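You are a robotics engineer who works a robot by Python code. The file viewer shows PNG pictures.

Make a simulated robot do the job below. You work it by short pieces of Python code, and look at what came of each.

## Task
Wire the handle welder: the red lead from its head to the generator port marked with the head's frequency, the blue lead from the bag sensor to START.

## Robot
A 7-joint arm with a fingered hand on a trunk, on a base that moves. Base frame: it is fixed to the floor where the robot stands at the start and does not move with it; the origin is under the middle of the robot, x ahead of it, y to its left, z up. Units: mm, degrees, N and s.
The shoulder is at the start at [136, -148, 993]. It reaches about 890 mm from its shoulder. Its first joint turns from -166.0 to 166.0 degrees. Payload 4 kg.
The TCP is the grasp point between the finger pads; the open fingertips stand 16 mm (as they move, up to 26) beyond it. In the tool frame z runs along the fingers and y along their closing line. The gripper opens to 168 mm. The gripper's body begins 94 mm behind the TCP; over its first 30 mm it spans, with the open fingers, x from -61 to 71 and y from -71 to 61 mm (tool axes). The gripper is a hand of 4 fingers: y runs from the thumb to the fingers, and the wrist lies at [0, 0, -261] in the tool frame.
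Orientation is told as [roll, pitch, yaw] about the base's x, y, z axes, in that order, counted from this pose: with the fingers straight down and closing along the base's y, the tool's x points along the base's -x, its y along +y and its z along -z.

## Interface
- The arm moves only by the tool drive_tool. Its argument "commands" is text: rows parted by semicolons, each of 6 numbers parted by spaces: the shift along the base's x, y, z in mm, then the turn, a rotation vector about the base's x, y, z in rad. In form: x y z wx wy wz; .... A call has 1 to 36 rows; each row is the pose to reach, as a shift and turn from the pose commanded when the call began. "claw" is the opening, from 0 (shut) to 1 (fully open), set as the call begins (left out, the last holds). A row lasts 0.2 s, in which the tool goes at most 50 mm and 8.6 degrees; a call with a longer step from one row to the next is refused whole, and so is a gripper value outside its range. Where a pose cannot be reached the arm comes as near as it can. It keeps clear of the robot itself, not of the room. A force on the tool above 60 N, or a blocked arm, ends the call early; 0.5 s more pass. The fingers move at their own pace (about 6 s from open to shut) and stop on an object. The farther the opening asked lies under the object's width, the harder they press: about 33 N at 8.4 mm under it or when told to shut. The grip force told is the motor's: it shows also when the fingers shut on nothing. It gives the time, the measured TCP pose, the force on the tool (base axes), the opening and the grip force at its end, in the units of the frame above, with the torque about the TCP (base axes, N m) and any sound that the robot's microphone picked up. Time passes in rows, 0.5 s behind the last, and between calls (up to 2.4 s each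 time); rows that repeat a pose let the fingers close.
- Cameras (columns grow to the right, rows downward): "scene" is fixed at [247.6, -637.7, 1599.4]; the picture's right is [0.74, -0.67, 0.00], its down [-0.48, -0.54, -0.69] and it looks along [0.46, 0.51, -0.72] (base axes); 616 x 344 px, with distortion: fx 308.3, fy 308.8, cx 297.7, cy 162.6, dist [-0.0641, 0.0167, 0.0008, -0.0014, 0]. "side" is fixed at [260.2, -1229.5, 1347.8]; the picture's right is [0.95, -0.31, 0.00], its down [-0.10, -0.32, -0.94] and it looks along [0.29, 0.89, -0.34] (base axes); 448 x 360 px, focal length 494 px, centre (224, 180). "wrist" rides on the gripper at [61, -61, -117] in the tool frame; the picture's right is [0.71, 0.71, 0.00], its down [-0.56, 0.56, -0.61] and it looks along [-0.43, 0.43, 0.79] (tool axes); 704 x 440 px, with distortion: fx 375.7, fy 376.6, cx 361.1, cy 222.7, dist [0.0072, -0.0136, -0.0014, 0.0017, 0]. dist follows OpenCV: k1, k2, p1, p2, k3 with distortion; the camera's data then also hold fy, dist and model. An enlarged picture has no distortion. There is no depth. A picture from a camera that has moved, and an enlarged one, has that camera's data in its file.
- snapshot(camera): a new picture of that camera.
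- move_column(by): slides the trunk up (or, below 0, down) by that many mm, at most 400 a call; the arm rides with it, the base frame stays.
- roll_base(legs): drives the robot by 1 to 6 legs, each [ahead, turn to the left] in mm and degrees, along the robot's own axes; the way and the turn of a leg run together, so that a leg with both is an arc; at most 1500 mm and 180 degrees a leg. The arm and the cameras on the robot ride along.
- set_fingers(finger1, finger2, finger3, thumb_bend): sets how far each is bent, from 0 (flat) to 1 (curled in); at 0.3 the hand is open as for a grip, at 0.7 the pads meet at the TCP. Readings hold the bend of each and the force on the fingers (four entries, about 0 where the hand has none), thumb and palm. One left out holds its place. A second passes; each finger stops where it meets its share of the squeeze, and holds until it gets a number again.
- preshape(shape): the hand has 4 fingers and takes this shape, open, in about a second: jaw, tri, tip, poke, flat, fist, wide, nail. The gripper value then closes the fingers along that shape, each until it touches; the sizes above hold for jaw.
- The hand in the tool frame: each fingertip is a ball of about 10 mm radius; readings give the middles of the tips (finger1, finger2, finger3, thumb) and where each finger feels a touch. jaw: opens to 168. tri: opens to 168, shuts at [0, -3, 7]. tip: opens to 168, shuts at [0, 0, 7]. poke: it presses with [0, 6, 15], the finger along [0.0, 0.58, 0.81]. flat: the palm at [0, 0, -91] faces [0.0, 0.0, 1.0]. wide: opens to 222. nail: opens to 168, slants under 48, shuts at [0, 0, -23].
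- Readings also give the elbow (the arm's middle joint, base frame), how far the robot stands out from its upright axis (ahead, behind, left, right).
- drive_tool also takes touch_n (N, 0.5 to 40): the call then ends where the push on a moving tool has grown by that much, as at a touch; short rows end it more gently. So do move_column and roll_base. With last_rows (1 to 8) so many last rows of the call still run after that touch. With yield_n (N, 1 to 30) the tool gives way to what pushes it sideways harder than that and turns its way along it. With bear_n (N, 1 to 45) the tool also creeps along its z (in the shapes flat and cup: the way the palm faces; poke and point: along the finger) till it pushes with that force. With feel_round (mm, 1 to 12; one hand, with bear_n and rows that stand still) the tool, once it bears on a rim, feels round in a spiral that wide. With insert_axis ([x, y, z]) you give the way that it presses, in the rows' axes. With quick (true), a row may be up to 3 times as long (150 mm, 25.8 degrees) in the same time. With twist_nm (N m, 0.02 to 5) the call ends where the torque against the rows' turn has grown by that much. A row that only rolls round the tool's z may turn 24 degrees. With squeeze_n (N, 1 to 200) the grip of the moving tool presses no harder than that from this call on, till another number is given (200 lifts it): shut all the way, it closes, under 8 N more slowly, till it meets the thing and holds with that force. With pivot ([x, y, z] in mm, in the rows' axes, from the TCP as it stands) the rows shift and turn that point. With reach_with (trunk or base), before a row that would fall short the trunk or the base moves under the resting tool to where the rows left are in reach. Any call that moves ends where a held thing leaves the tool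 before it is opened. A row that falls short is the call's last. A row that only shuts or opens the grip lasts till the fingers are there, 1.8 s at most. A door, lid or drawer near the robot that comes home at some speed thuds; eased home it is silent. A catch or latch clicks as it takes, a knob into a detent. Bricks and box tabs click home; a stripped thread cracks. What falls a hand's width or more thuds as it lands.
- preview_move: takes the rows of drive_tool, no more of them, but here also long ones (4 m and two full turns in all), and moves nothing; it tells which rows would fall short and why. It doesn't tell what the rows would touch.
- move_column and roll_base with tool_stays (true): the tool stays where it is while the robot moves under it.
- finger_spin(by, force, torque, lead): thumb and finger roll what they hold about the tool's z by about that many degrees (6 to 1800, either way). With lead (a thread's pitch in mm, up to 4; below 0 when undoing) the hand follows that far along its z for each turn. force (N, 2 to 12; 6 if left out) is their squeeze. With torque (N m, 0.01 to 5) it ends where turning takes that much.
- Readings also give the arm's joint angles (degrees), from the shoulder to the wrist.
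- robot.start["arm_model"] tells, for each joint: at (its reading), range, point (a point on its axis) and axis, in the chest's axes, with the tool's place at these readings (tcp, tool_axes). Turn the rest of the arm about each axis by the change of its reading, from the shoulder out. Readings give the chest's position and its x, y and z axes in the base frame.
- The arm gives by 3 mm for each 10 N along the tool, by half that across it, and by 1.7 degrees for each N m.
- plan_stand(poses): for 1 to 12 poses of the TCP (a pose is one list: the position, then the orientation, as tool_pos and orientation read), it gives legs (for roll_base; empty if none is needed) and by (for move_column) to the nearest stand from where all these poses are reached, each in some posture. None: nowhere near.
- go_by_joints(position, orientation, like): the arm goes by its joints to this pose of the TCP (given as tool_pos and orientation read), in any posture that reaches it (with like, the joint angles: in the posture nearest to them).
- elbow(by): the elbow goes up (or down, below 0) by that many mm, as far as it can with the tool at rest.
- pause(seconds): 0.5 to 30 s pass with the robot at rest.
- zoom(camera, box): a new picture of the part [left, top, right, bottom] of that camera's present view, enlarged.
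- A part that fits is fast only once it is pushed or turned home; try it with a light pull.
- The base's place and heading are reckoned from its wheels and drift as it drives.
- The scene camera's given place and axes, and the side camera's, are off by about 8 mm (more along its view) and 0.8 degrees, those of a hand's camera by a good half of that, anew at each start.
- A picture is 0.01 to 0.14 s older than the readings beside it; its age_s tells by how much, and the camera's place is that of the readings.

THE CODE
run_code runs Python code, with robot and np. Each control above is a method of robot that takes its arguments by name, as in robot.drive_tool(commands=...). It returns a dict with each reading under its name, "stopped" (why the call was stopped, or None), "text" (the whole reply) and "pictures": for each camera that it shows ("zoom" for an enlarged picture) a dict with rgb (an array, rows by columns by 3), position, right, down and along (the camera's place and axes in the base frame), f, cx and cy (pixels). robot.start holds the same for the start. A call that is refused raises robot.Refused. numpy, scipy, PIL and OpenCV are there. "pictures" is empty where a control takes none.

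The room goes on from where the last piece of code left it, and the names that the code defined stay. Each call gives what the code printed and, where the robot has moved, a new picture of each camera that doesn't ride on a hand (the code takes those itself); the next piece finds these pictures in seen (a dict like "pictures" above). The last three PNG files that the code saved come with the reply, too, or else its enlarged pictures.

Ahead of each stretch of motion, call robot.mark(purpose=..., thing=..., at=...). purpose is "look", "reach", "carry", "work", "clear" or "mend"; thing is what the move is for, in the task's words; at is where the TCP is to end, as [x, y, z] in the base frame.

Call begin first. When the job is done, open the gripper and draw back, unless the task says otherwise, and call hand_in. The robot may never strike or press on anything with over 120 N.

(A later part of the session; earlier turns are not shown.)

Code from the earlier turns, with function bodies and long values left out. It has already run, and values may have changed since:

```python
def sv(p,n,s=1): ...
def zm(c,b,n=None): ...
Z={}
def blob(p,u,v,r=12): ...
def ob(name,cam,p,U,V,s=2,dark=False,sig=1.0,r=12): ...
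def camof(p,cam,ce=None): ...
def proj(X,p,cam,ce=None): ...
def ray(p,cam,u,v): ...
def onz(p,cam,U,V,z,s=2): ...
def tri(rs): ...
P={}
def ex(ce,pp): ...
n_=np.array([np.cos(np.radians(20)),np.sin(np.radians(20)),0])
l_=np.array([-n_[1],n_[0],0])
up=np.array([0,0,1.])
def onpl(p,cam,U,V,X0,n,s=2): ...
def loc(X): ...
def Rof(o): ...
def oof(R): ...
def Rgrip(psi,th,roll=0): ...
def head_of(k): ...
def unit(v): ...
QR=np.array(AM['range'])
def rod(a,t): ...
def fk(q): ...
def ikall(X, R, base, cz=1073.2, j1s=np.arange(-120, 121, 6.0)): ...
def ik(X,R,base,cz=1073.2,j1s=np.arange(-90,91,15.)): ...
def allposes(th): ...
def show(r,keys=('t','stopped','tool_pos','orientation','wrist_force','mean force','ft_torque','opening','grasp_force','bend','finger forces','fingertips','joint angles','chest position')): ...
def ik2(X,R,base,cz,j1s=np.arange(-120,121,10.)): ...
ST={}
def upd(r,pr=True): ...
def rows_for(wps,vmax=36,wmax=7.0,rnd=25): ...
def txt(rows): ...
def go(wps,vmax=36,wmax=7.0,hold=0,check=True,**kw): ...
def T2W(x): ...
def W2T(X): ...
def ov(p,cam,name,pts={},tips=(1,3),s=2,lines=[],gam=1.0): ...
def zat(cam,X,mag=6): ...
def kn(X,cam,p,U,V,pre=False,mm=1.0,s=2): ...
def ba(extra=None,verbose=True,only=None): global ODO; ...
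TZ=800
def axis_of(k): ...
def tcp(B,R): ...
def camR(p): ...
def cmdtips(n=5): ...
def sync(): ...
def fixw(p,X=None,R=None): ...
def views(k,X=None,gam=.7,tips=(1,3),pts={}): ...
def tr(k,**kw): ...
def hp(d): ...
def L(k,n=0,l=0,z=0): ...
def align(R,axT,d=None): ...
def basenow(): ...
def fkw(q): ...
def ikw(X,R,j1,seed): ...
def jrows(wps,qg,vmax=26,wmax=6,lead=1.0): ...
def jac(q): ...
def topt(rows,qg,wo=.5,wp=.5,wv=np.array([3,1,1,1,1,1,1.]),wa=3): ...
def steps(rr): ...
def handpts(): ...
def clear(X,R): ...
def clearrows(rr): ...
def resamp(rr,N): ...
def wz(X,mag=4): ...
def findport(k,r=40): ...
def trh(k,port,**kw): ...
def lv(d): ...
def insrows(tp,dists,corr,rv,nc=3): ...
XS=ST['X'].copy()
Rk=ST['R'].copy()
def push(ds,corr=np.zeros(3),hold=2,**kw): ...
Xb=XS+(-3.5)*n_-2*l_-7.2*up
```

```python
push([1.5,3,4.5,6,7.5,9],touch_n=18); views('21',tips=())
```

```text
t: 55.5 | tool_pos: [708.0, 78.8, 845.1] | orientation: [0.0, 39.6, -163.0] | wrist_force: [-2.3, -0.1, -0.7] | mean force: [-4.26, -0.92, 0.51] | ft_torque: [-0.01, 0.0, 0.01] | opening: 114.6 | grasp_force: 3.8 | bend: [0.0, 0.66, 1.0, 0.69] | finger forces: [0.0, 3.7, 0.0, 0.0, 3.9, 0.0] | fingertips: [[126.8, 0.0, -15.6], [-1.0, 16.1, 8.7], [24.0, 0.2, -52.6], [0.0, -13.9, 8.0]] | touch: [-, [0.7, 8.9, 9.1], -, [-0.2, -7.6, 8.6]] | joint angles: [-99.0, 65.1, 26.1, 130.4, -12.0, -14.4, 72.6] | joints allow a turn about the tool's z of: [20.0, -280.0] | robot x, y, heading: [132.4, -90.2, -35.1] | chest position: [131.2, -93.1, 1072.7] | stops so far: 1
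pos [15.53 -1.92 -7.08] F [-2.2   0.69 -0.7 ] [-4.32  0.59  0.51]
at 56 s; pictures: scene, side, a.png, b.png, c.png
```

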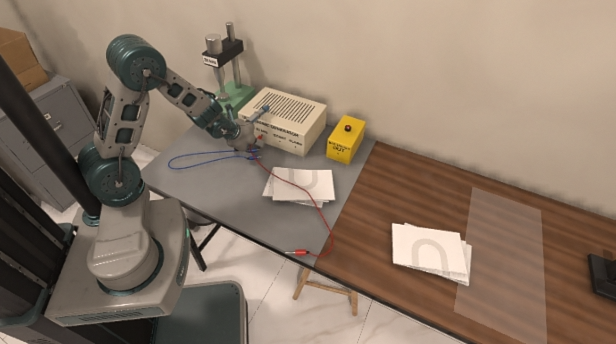

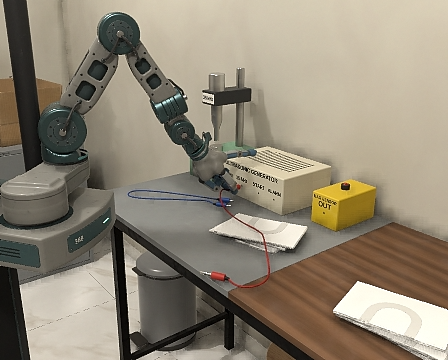

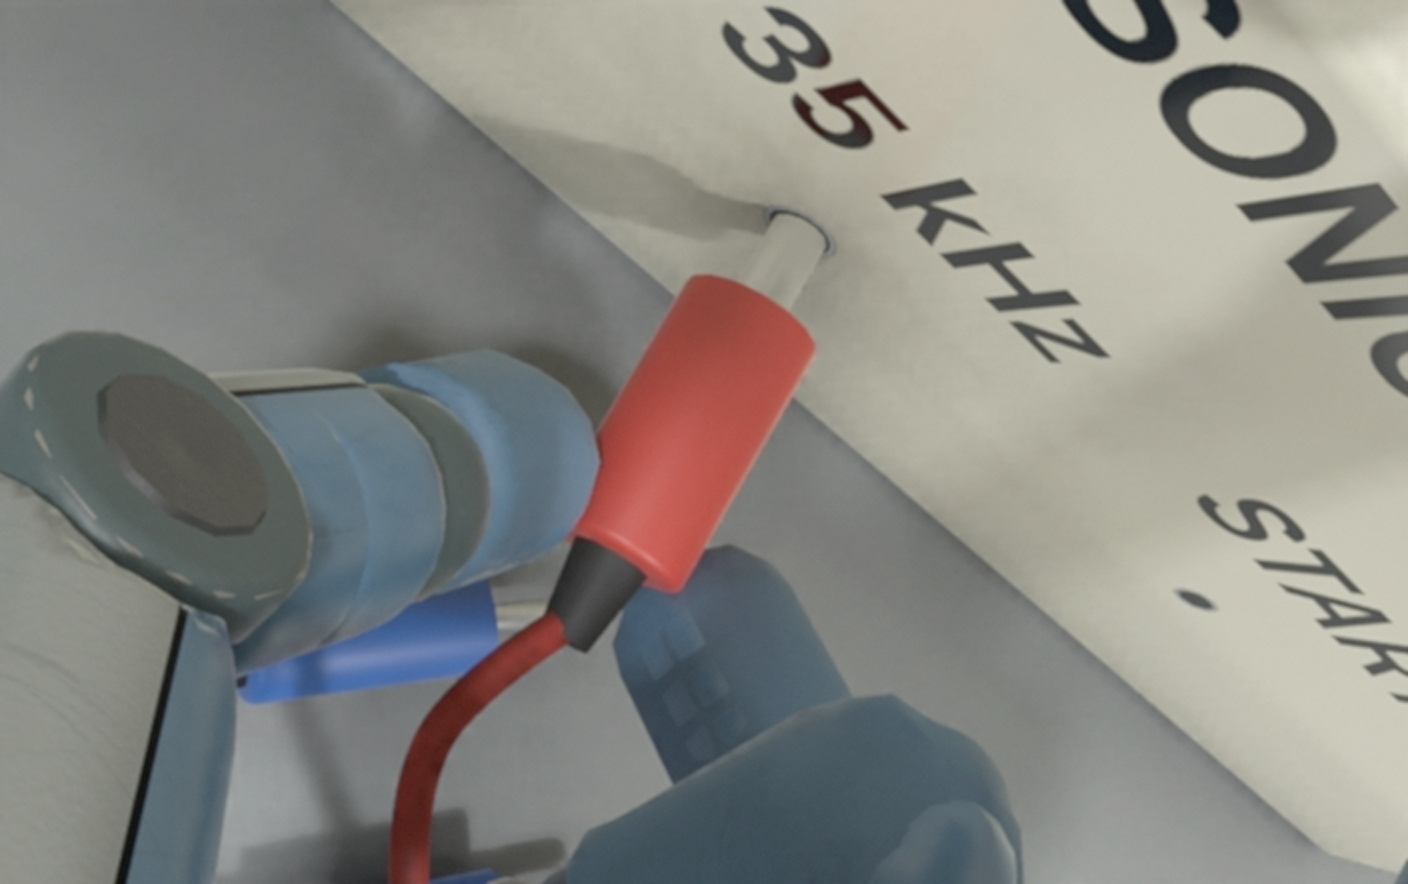

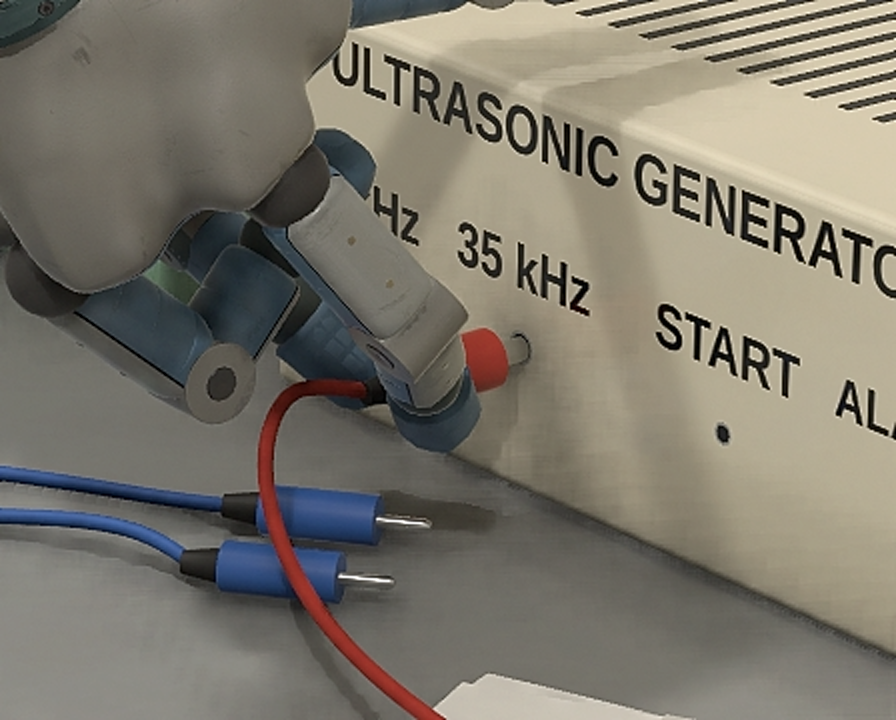

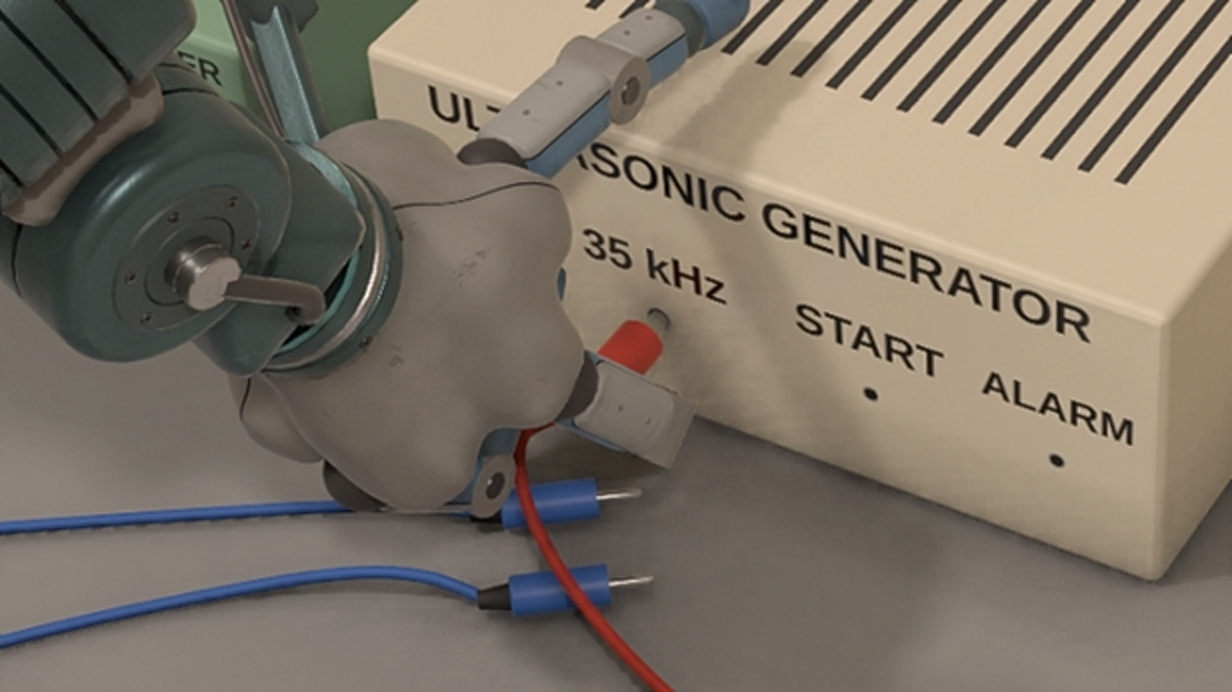

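```python
push([-2,-5,-7.5],hold=0)
upd(robot.set_fingers(finger2=0.7,thumb_bend=0.7)); sync()
push([2,4,6.5,9,11.5,14,16,18,20,21.5,23],touch_n=12,hold=1); views('22',tips=())
```

```text
t: 56.6 | tool_pos: [702.8, 77.8, 844.6] | orientation: [0.0, 39.6, -162.9] | wrist_force: [-0.1, 0.0, 0.1] | ft_torque: [-0.03, -0.03, 0.04] | opening: 113.6 | grasp_force: 1.9 | bend: [0.0, 0.7, 1.0, 0.67] | finger forces: [0.1, 2.0, 0.1, 0.1, 1.6, 0.0] | fingertips: [[126.8, 0.0, -15.6], [0.1, 11.4, 4.8], [24.0, 0.2, -52.6], [-0.4, -12.0, 5.1]] | touch: [-, [0.4, 3.0, 6.1], -, [3.1, -4.1, 7.7]] | joint angles: [-99.0, 65.9, 25.5, 131.8, -12.6, -15.0, 71.7] | joints allow a turn about the tool's z of: [20.0, -280.0] | robot x, y, heading: [132.4, -90.2, -35.1] | chest position: [131.4, -93.1, 1072.8] | stops so far: 1
pos [ 7.87 -1.98 -7.2 ] F [-0.09  0.03  0.1 ] [0. 0. 0.]
t: 58.3 | tool_pos: [702.4, 77.7, 844.5] | orientation: [-0.1, 39.6, -163.0] | wrist_force: [0.3, 1.8, 0.6] | mean force: [-0.42, 0.43, 0.05] | ft_torque: [0.01, 0.04, -0.02] | opening: 113.5 | grasp_force: 8.4 | bend: [0.0, 0.69, 1.0, 0.69] | finger forces: [0.0, 7.7, 0.0, 0.0, 8.7, 0.0] | fingertips: [[126.8, 0.0, -15.6], [0.3, 11.4, 8.4], [24.0, 0.2, -52.6], [-0.2, -8.9, 6.0]] | touch: [-, [2.7, 5.5, 8.4], -, [1.5, -2.9, 6.6]] | joint angles: [-98.9, 65.9, 25.4, 131.9, -12.6, -14.9, 71.7] | robot x, y, heading: [132.4, -90.2, -35.1] | chest position: [131.5, -92.9, 1072.7] | stops so far: 1
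t: 59.9 | tool_pos: [702.9, 76.3, 842.6] | orientation: [0.0, 39.0, -163.2] | wrist_force: [-3.4, -0.8, 0.4] | ft_torque: [-0.04, 0.04, 0.06] | opening: 114.6 | grasp_force: 6.1 | bend: [0.0, 0.7, 1.0, 0.7] | finger forces: [0.0, 5.2, 0.1, 0.1, 7.0, 0.2] | fingertips: [[126.8, 0.0, -15.6], [-0.4, 8.7, 6.2], [24.0, 0.2, -52.6], [0.1, -13.6, 8.7]] | touch: [-, [0.7, 2.2, 6.0], -, [4.1, -7.5, 10.9]] | joint angles: [-98.6, 65.1, 25.5, 131.2, -12.0, -13.8, 72.4] | joints allow a turn about the tool's z of: [40.0, -280.0] | robot x, y, heading: [132.4, -90.2, -35.1] | chest position: [131.2, -93.2, 1072.7] | stops so far: 1 | stopped in row 6: the force on the tool changed by as much as was asked; the commanded pose now lies on the row's line, as far along as the tool got
pos [10.5  -2.26 -6.97] F [-3.47  0.41  0.4 ] [0. 0. 0.]
at 60 s; pictures: scene, side, a.png, b.png, c.png
```

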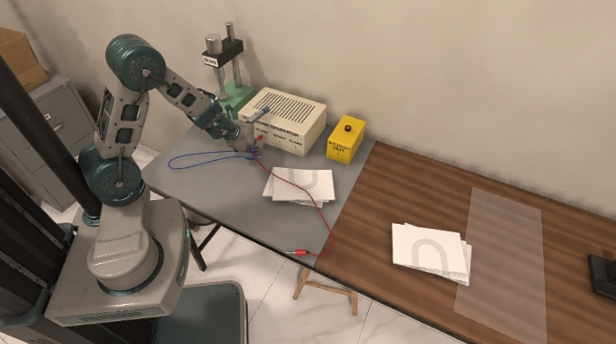

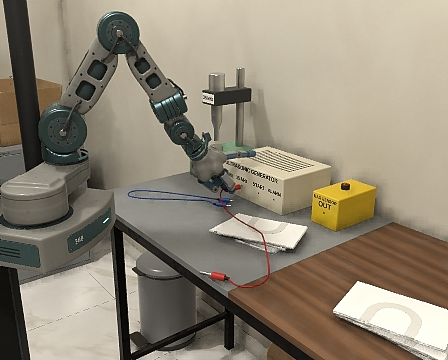

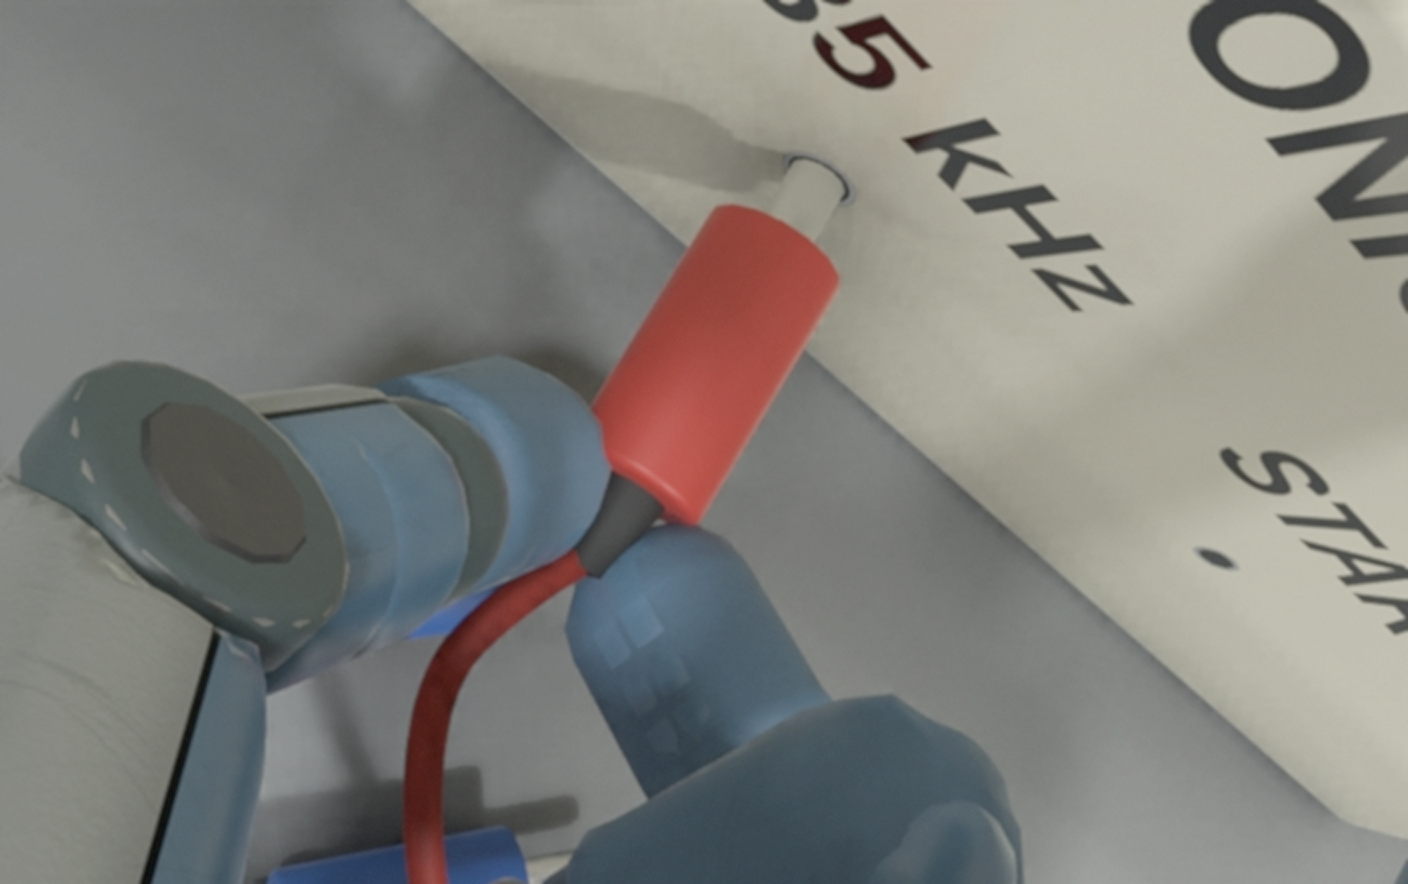

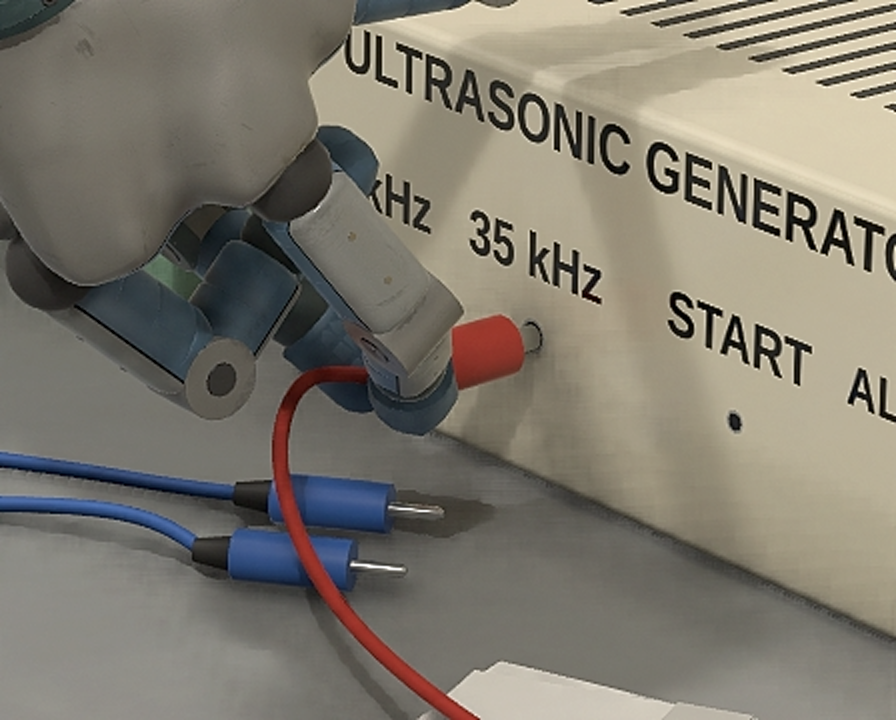

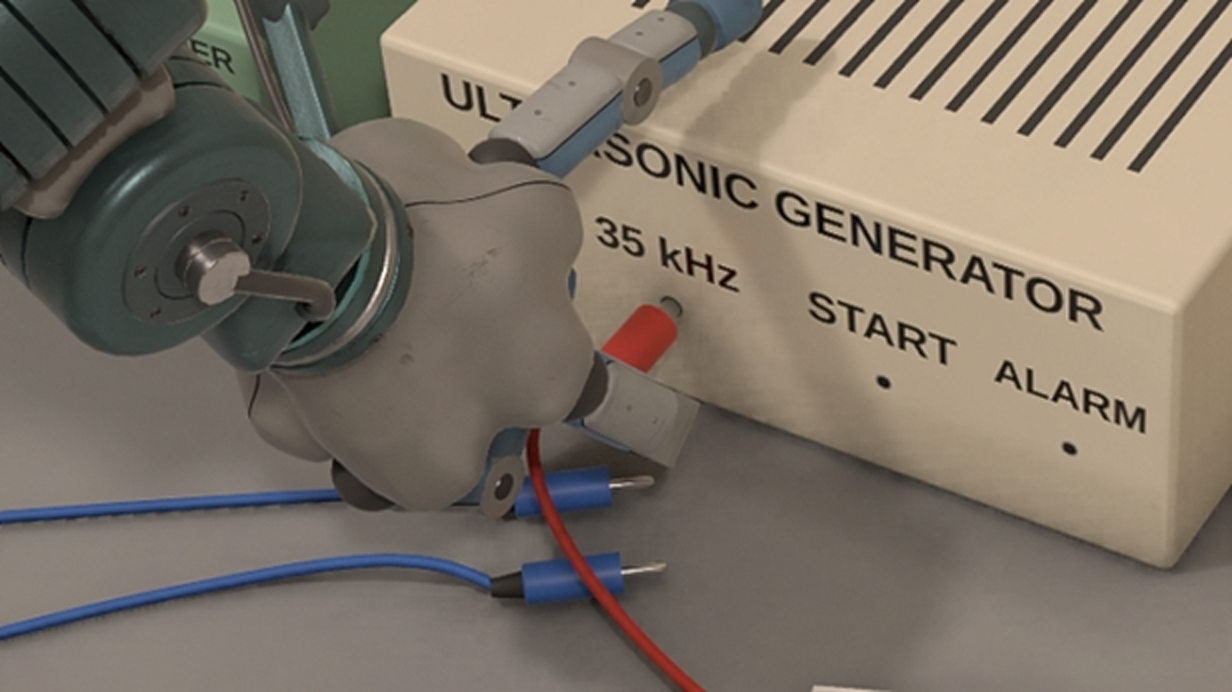

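```python
def moved(k):
    o=[]
    for c in ('side','scene'):
        q=zat(c,P[k],6); u,v=proj(P[k],q,c)
        try: o.append((np.array(blob(q,u,v,7))-[u,v])*np.linalg.norm(P[k]-q['position'])/q['f'])
        except Exception as e: o.append(None)
    print(k,'shift mm',o)
moved('alarm')
push([2,4,6,8,10,12,14,16,18],touch_n=24,hold=2); views('23',tips=()); moved('alarm')
```

```text
alarm shift mm [array([-0.02,  0.16]), array([-0.07,  0.36])]
t: 62.3 | tool_pos: [713.1, 84.6, 841.5] | orientation: [-0.1, 38.6, -163.1] | wrist_force: [-17.3, 0.2, -0.6] | mean force: [-16.31, 0.05, -0.41] | ft_torque: [-0.01, 0.08, -0.15] | opening: 113.3 | grasp_force: 16.2 | bend: [0.0, 0.66, 1.0, 0.7] | finger forces: [0.0, 15.3, 0.0, 0.1, 17.2, 0.1] | fingertips: [[126.8, 0.0, -15.6], [0.2, 15.1, 10.7], [24.0, 0.2, -52.6], [1.1, -3.9, 5.3]] | touch: [-, [5.0, 11.4, 11.9], -, [3.0, 0.2, 6.7]] | joint angles: [-98.5, 63.1, 27.2, 128.3, -10.6, -12.8, 74.6] | joints allow a turn about the tool's z of: [30.0, -280.0] | robot x, y, heading: [132.3, -90.1, -35.1] | chest position: [131.3, -92.3, 1072.5] | heard: snap | stops so far: 1
pos [27.88 -1.86 -7.06] F [-16.19   6.1   -0.6 ] [-15.31   5.63  -0.41]
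alarm shift mm [array([-0.02,  0.15]), array([-0.07,  0.36])]
at 62 s; pictures: scene, side, a.png, b.png, c.png
```

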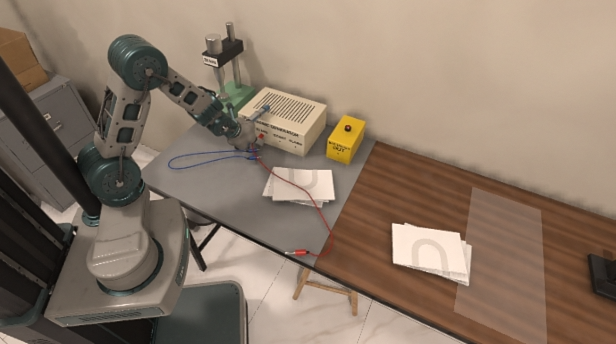

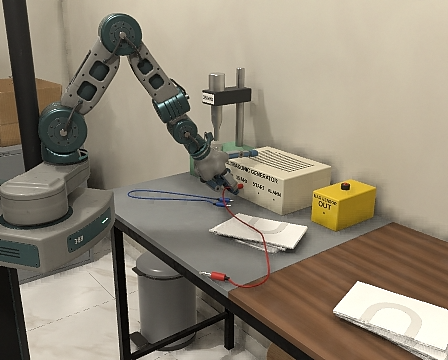

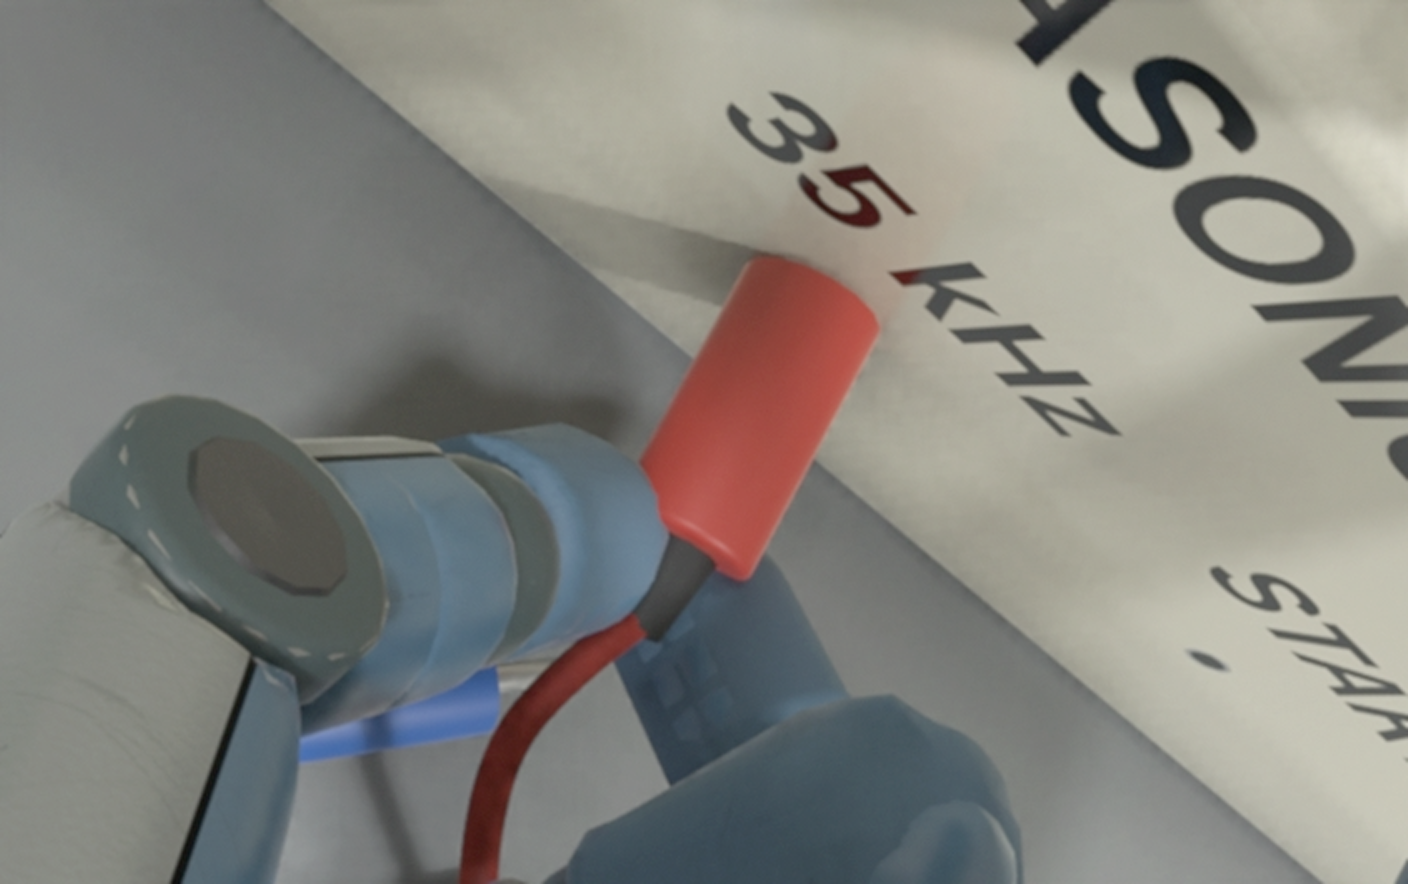

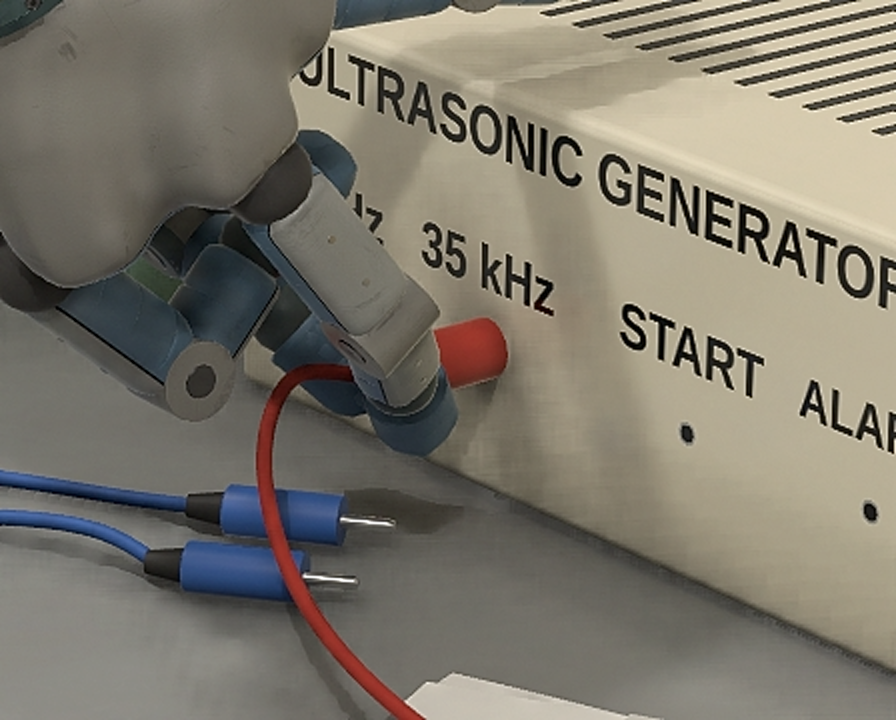

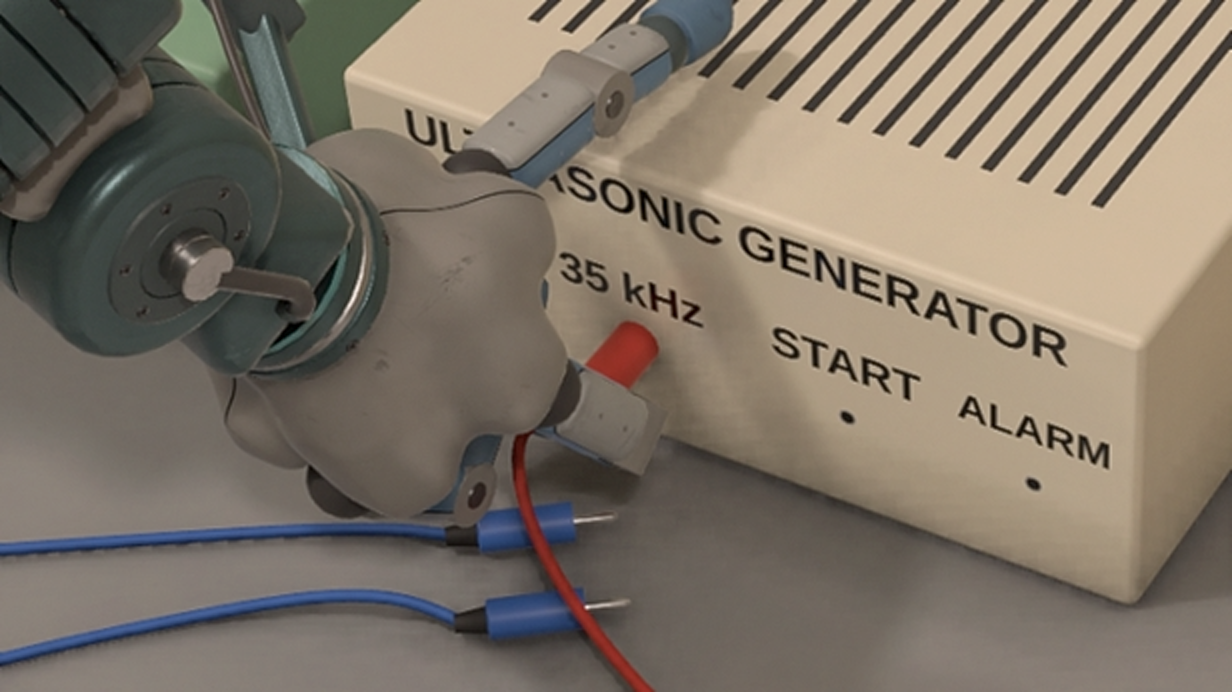

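```python
push([-2.5,-5.5,-8,-9.5,-10.5],hold=2,squeeze_n=8); views('24',tips=())
```

```text
t: 63.8 | tool_pos: [711.9, 79.1, 844.1] | orientation: [0.1, 39.5, -163.0] | wrist_force: [-1.3, 0.5, -0.2] | mean force: [-1.31, 0.23, -0.32] | ft_torque: [0.04, 0.02, -0.01] | opening: 114.4 | grasp_force: 3.7 | bend: [0.0, 0.69, 1.0, 0.7] | finger forces: [0.0, 3.6, 0.2, 0.0, 4.4, 0.1] | fingertips: [[126.8, 0.0, -15.6], [-0.9, 10.6, 8.7], [24.0, 0.2, -52.6], [0.0, -11.8, 8.2]] | touch: [-, [2.1, 3.3, 8.3], -, [3.4, -6.2, 9.3]] | joint angles: [-98.3, 63.9, 26.3, 129.9, -11.5, -14.1, 73.1] | joints allow a turn about the tool's z of: [40.0, -280.0] | robot x, y, heading: [132.4, -90.2, -35.1] | chest position: [132.6, -91.9, 1072.4] | stops so far: 1
pos [18.37 -1.86 -7.02] F [-1.05  0.91 -0.2 ] [-1.15  0.66 -0.32]
at 64 s; pictures: scene, side, a.png, b.png, c.png
```

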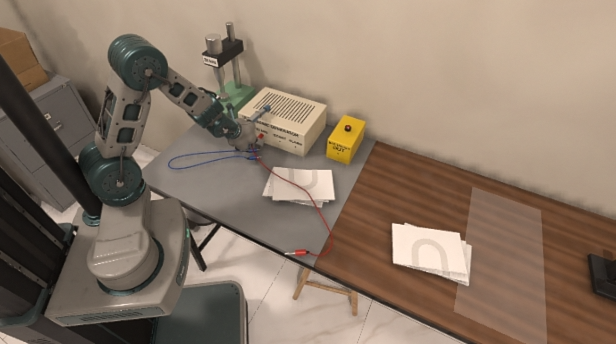

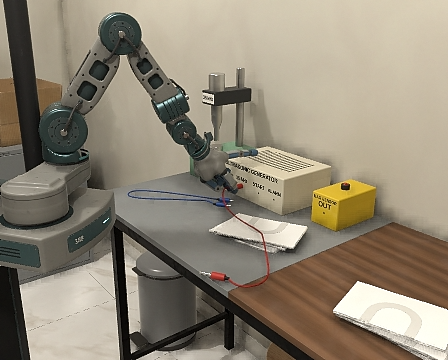

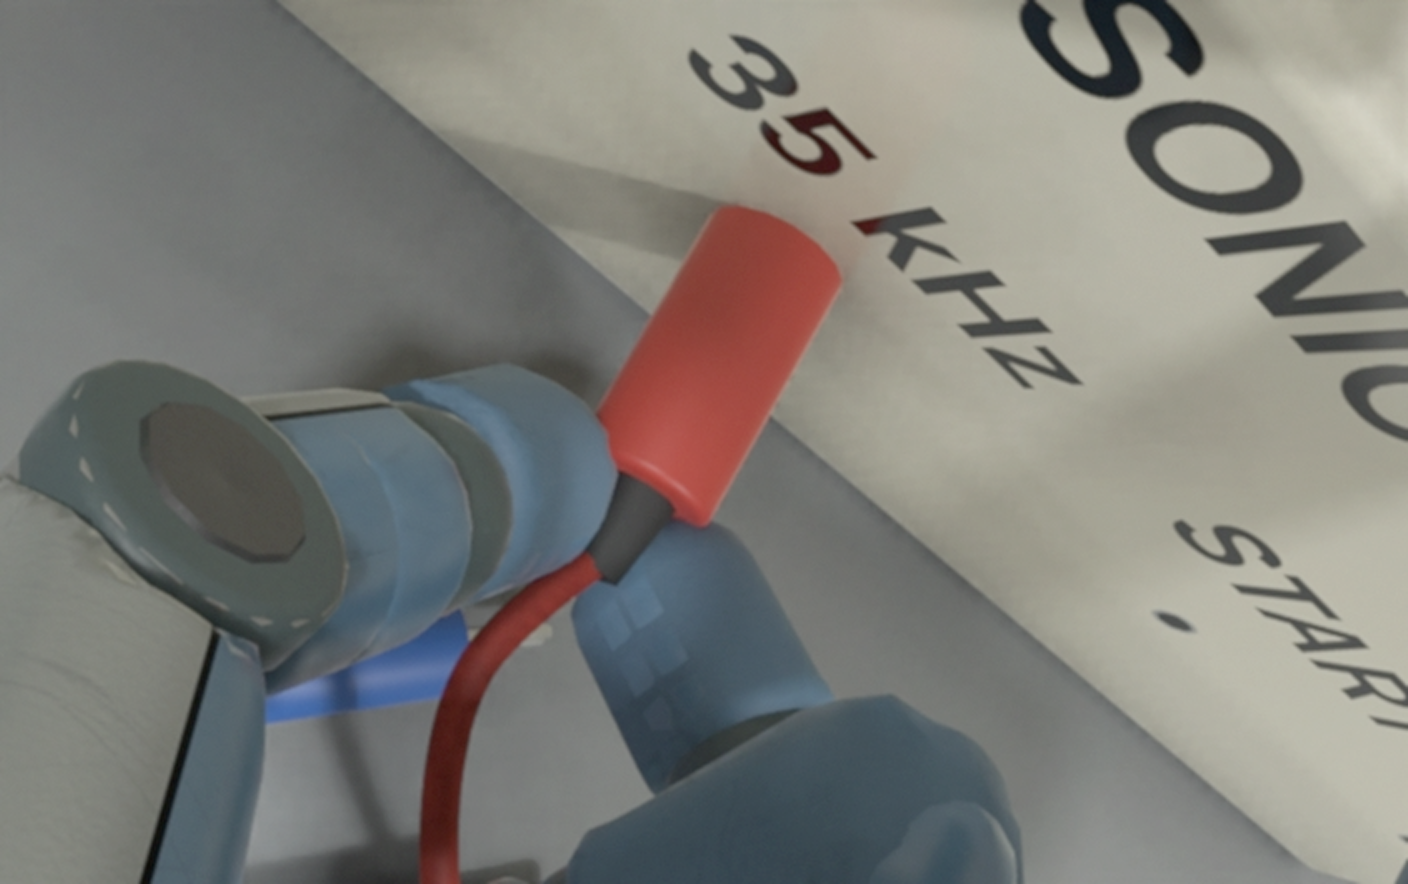

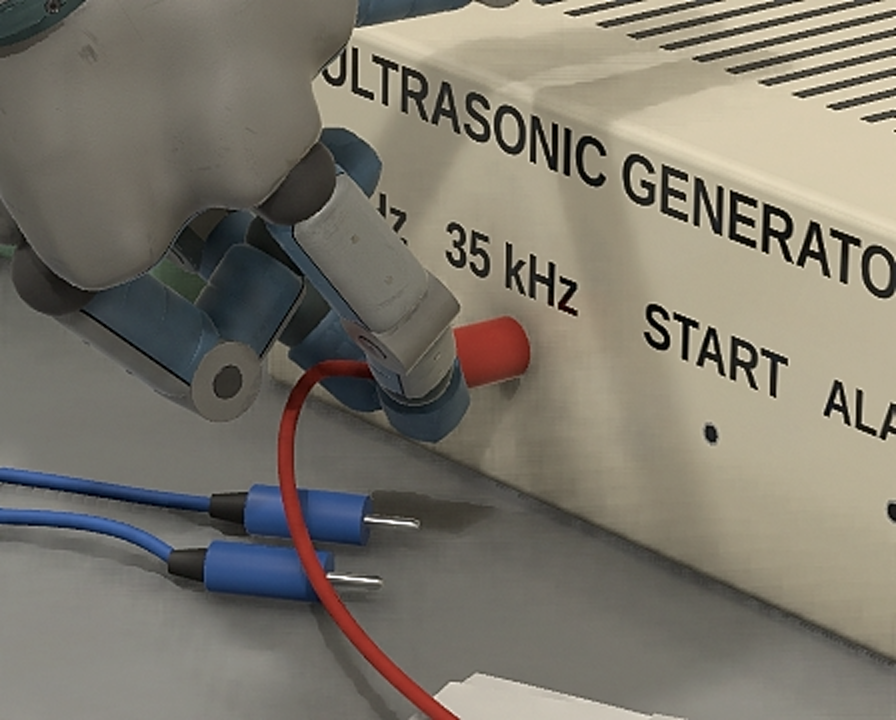

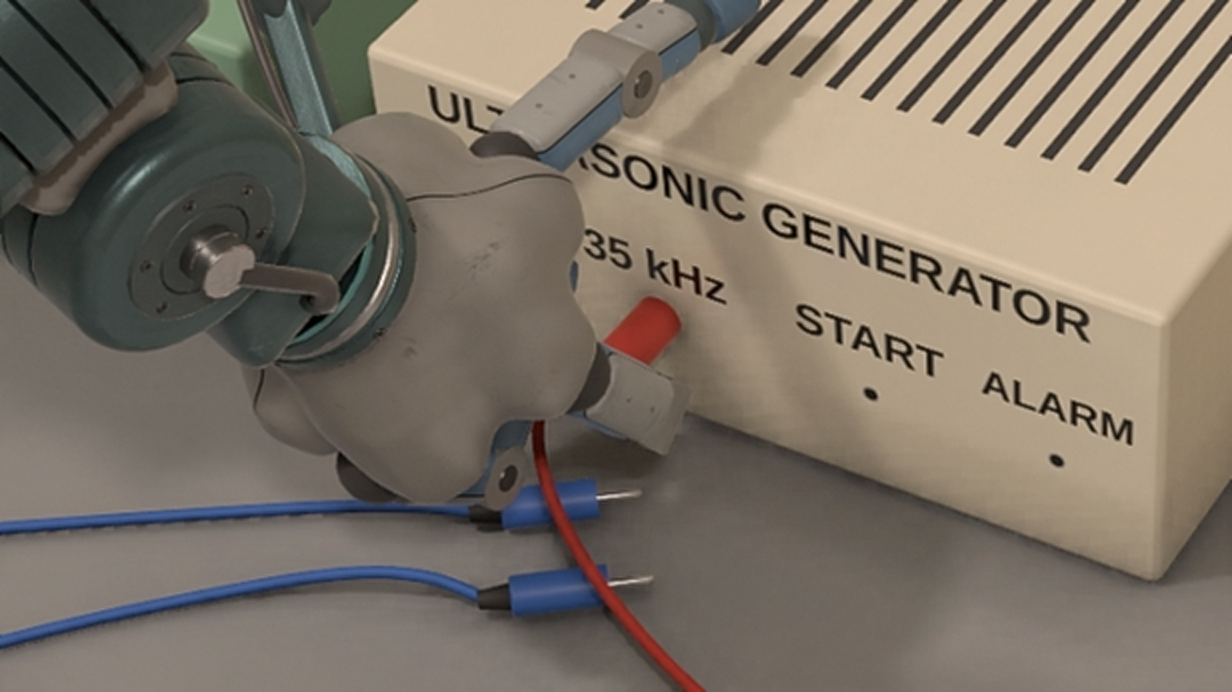

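```python
push([-1.5,-3,-4],hold=1)
robot.mark(purpose='clear',thing='red lead plug in the 35 kHz port',at=[float(x) for x in ST['X']+40*up-15*n_])
upd(robot.set_fingers(finger2=0.635,thumb_bend=0.635)); sync(); views('25',tips=())
Z['r1s']=zat('scene',P['r1e']+[-10,20,0],6); Z['r1d']=zat('side',P['r1e']+[-10,20,0],6); sv(Z['r1s'],'b.png',2); sv(Z['r1d'],'c.png',2)
```

```text
t: 64.9 | tool_pos: [710.9, 78.1, 845.2] | orientation: [0.2, 39.8, -163.0] | wrist_force: [4.6, 2.6, 0.4] | ft_torque: [-0.01, 0.02, 0.0] | opening: 114.3 | grasp_force: 3.3 | bend: [0.0, 0.69, 1.0, 0.7] | finger forces: [0.0, 2.6, 0.0, 0.0, 3.2, 0.0] | fingertips: [[126.8, 0.0, -15.6], [-0.9, 10.6, 8.7], [24.0, 0.2, -52.6], [-0.3, -10.5, 8.5]] | touch: [-, [2.3, 3.0, 7.8], -, [1.9, -3.8, 7.4]] | joint angles: [-98.3, 64.2, 26.0, 130.5, -11.7, -14.6, 72.9] | joints allow a turn about the tool's z of: [40.0, -280.0] | robot x, y, heading: [132.4, -90.2, -35.1] | chest position: [133.1, -91.7, 1072.3] | stops so far: 1
pos [14.53 -1.85 -7.03] F [5.21 0.87 0.4 ] [0. 0. 0.]
t: 66.2 | tool_pos: [707.9, 78.1, 844.6] | orientation: [0.1, 39.6, -163.0] | wrist_force: [0.7, 0.5, -0.3] | mean force: [1.16, 0.61, -0.1] | ft_torque: [0.01, 0.01, 0.01] | opening: 115.2 | grasp_force: 0.0 | bend: [0.0, 0.66, 1.0, 0.65] | finger forces: [0.0, 0.1, 0.0, 0.0, 0.0, 0.1] | fingertips: [[126.8, 0.0, -15.6], [0.4, 16.9, 9.1], [24.0, 0.2, -52.6], [-0.2, -21.2, 7.3]] | joint angles: [-98.3, 64.3, 25.8, 130.8, -11.7, -14.5, 72.8] | robot x, y, heading: [132.4, -90.2, -35.1] | chest position: [132.6, -91.9, 1072.3] | stops so far: 1
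at 66 s; pictures: scene, side, a.png, b.png, c.png
```

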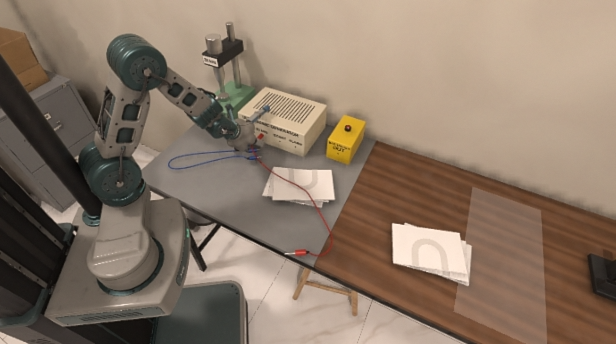

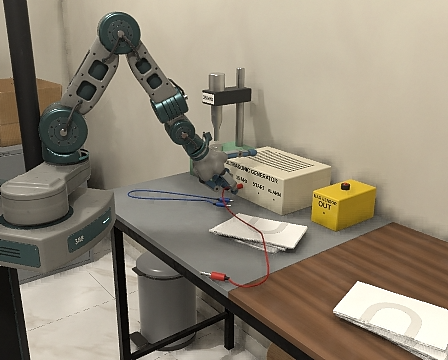

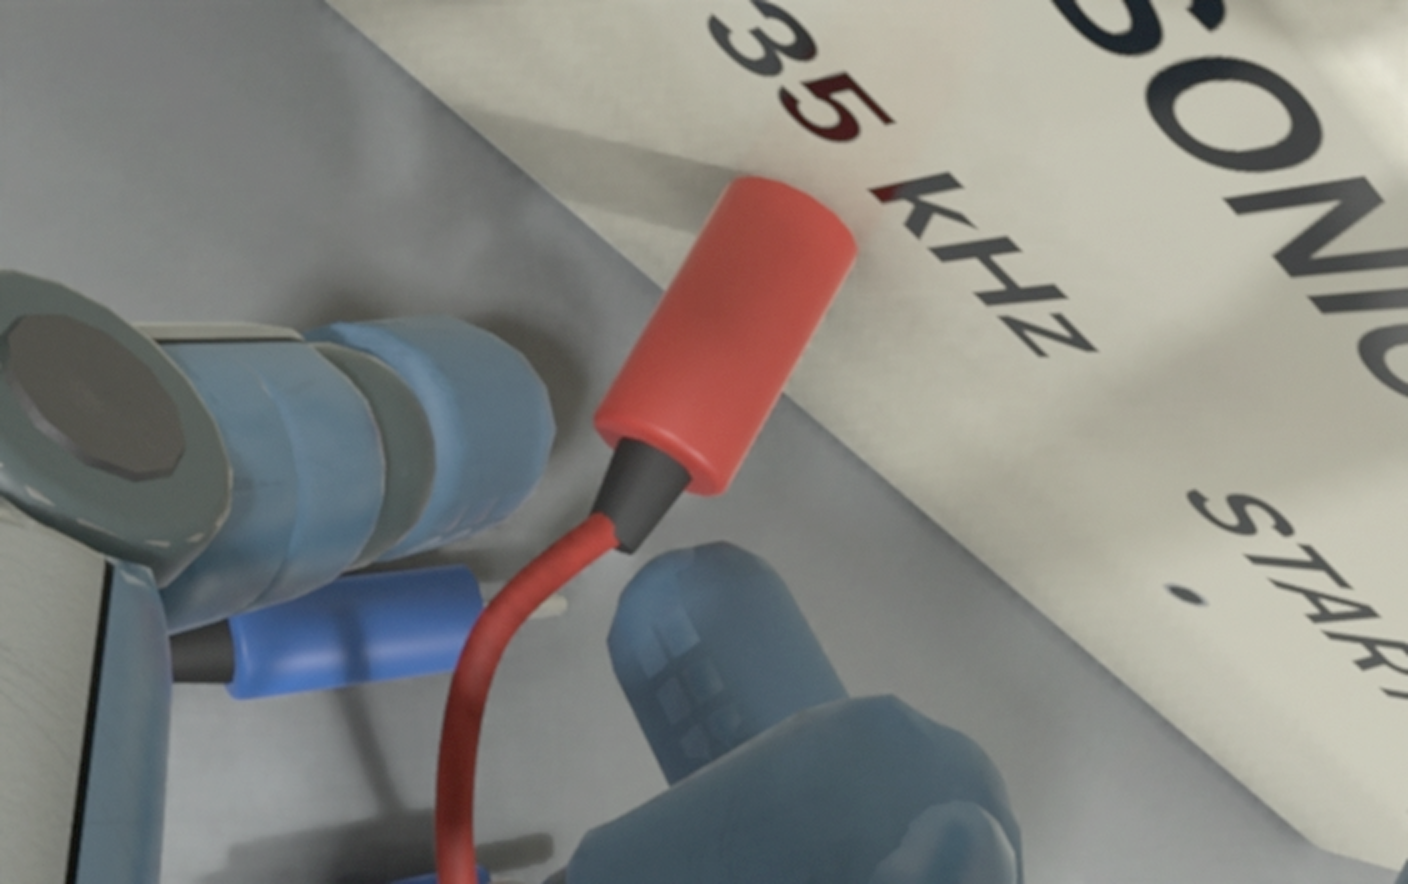

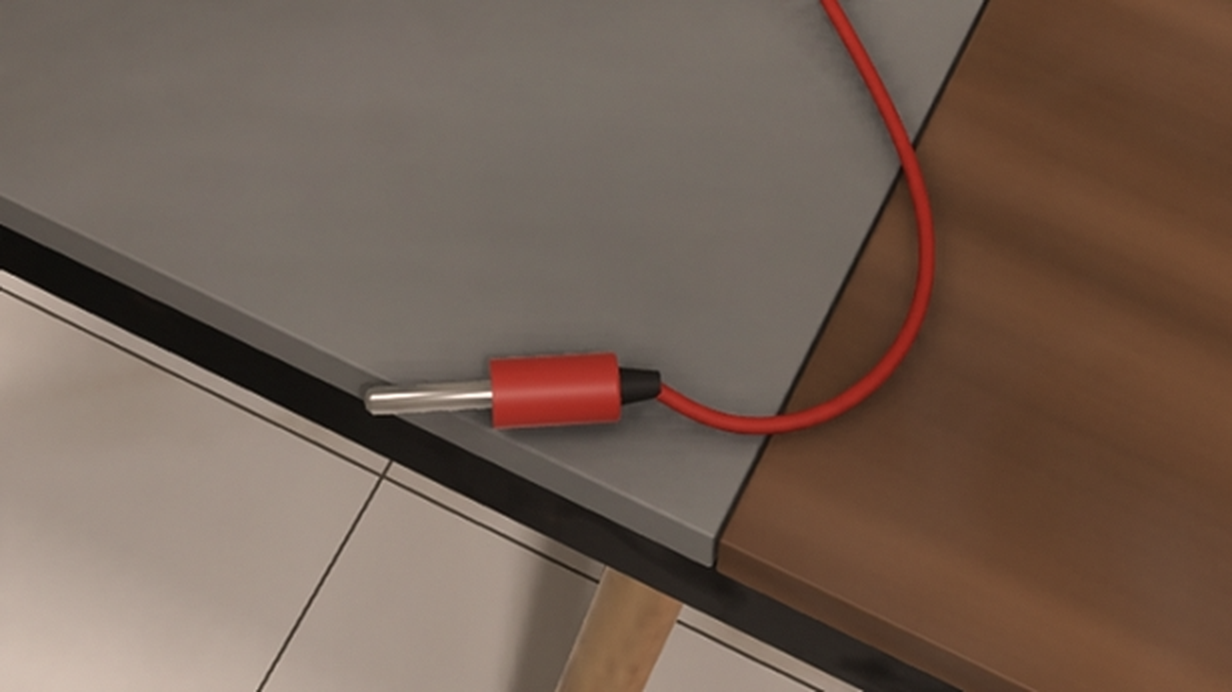

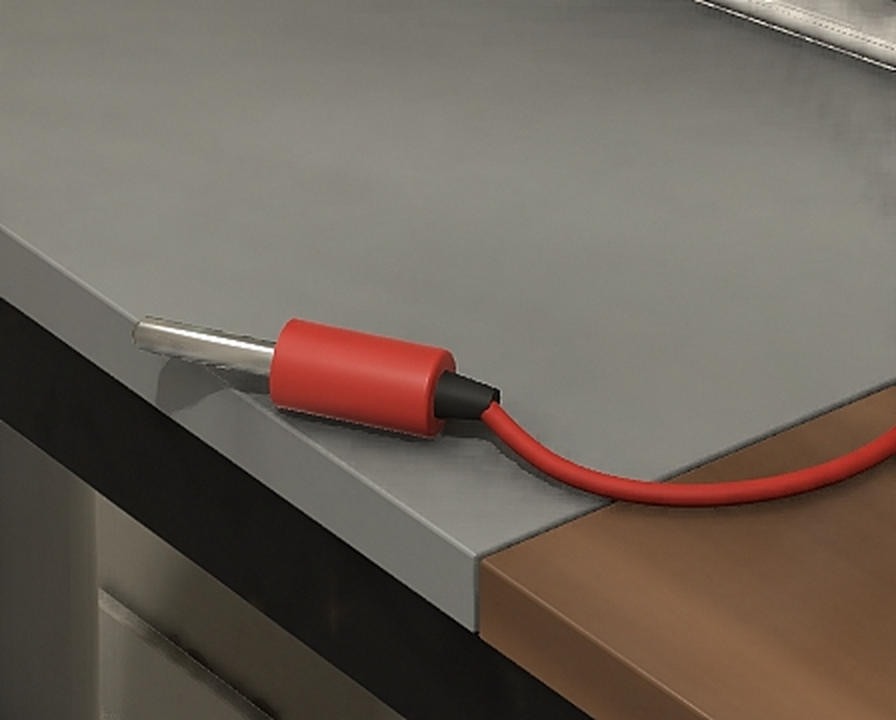

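```python
def tri2(ps,pd,s,d): return tri([ray(ps,'scene',s[0]/2,s[1]/2),ray(pd,'side',d[0]/2,d[1]/2)])
t_,e1=tri2(Z['r1s'],Z['r1d'],(365,401),(133,330)); e_,e2=tri2(Z['r1s'],Z['r1d'],(660,384),(492,402)); print(t_,e_,e1,e2,hp(t_-e_))
P['r1t'],P['r1e']=t_,e_
a=axis_of('r1'); G=(t_+e_)/2-12*a; G[2]=TZ
for th in (40,36):
  Rg=Rgrip(head_of('r1'),th)
  for j1 in (-60,-30,-10,10,25,40,55,70):
    o=[]
    for seed in ([0,0,55,80,-30,70,-50.],[0,0,55,80,30,105,-120.],[0,0,55,80,-30,105,-60.]):
        q,c=ikw(tcp(G+12*up,Rg),Rg,j1,np.array(seed))
        if c<.01 and not any(np.allclose(q,x,atol=1) for x in o) and np.all(q>QR[:,0]) and np.all(q<QR[:,1]): o.append(q)
    print(th,j1,*[x.round() for x in o])
```

```text
[ 508.09 -314.39  809.22] [ 561.82 -358.1   809.53] [0.09, 0.09] [0.05, 0.05] (np.float64(140.8665613807606), np.float64(-0.2582248953518795), np.float64(69.26547541913165))
40 -60 [-60.  78.  75.  41. -36. 106. -67.]
40 -30 [ -30.   36.   53.   83.   12.   83. -103.]
40 -10 [-10.  12.  49.  92.  -6.  79. -83.]
40 10 [ 10. -13.  51.  90. -22.  78. -63.]
40 25 [ 25. -30.  57.  80. -41.  81. -43.]
40 40 [  40.  -64.   74.   47.   75.  108. -142.]
40 55
40 70
36 -60
36 -30 [ -30.   37.   49.   89.    8.   78. -100.]
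36 -10 [-10.  12.  45.  97.  -4.  74. -84.]
36 10 [ 10. -14.  46.  96. -16.  73. -68.]
36 25 [ 25. -32.  50.  88. -28.  76. -54.]
36 40 [ 40. -48.  62.  68. -57.  82. -24.]
36 55 [  55.  -81.   78.   36.   63.  109. -127.]
36 70
at 66 s; pictures: none, as the robot has not moved
```

```python
TH=39; Rg=Rgrip(head_of('r1'),TH); Xpre=tcp(G+55*up,Rg)
qg,c=ikw(Xpre,Rg,12,np.array([0,-13,45,93,-19,75,-66.])); print(qg,c)
Xup=ST['X']+45*up-8*n_-25*l_; qa,c=ikw(Xup,ST['R'],-96,np.array(ST['r']['joint angles']))
mn=1e9
for s in np.linspace(0,1,11):
    p,R=fkw(qa+(qg-qa)*s); cl=clear(p,R); k=min(cl,key=cl.get); mn=min(mn,cl[k]); print(round(s,1),loc(p),oof(R),k,round(cl[k]))
```

```text
[ 12.   -14.19  44.56  90.77 -30.71  82.47 -54.77] 2.9992471880846877e-27
0.0 [-54.33 -23.11  48.91] [   0.1   39.6 -163. ] gen 37
0.1 [-49.18 -53.89  30.84] [   4.54   32.99 -150.1 ] gen 30
0.2 [-51.95 -86.94  16.08] [   5.85   26.87 -138.26] gen 5
0.3 [ -62.84 -121.56    4.75] [   4.93   21.98 -126.73] gen -12
0.4 [ -81.87 -156.99   -3.06] [   2.54   18.85 -115.11] gen -11
0.5 [-108.83 -192.43   -7.37] [  -0.55   17.81 -103.29] paper 0
0.6 [-143.34 -227.09   -8.24] [ -3.57  18.95 -91.3 ] paper -1
0.7 [-184.82 -260.17   -5.78] [ -5.78  22.11 -79.17] paper 1
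0.8 [-232.46 -290.96   -0.14] [ -6.43  26.93 -66.76] paper 7
0.9 [-285.3  -318.79    8.47] [ -4.78  32.82 -53.66] table 29
1.0 [-342.23 -343.11   19.84] [  0.    39.   -39.13] table 42
at 66 s; pictures: none, as the robot has not moved
```

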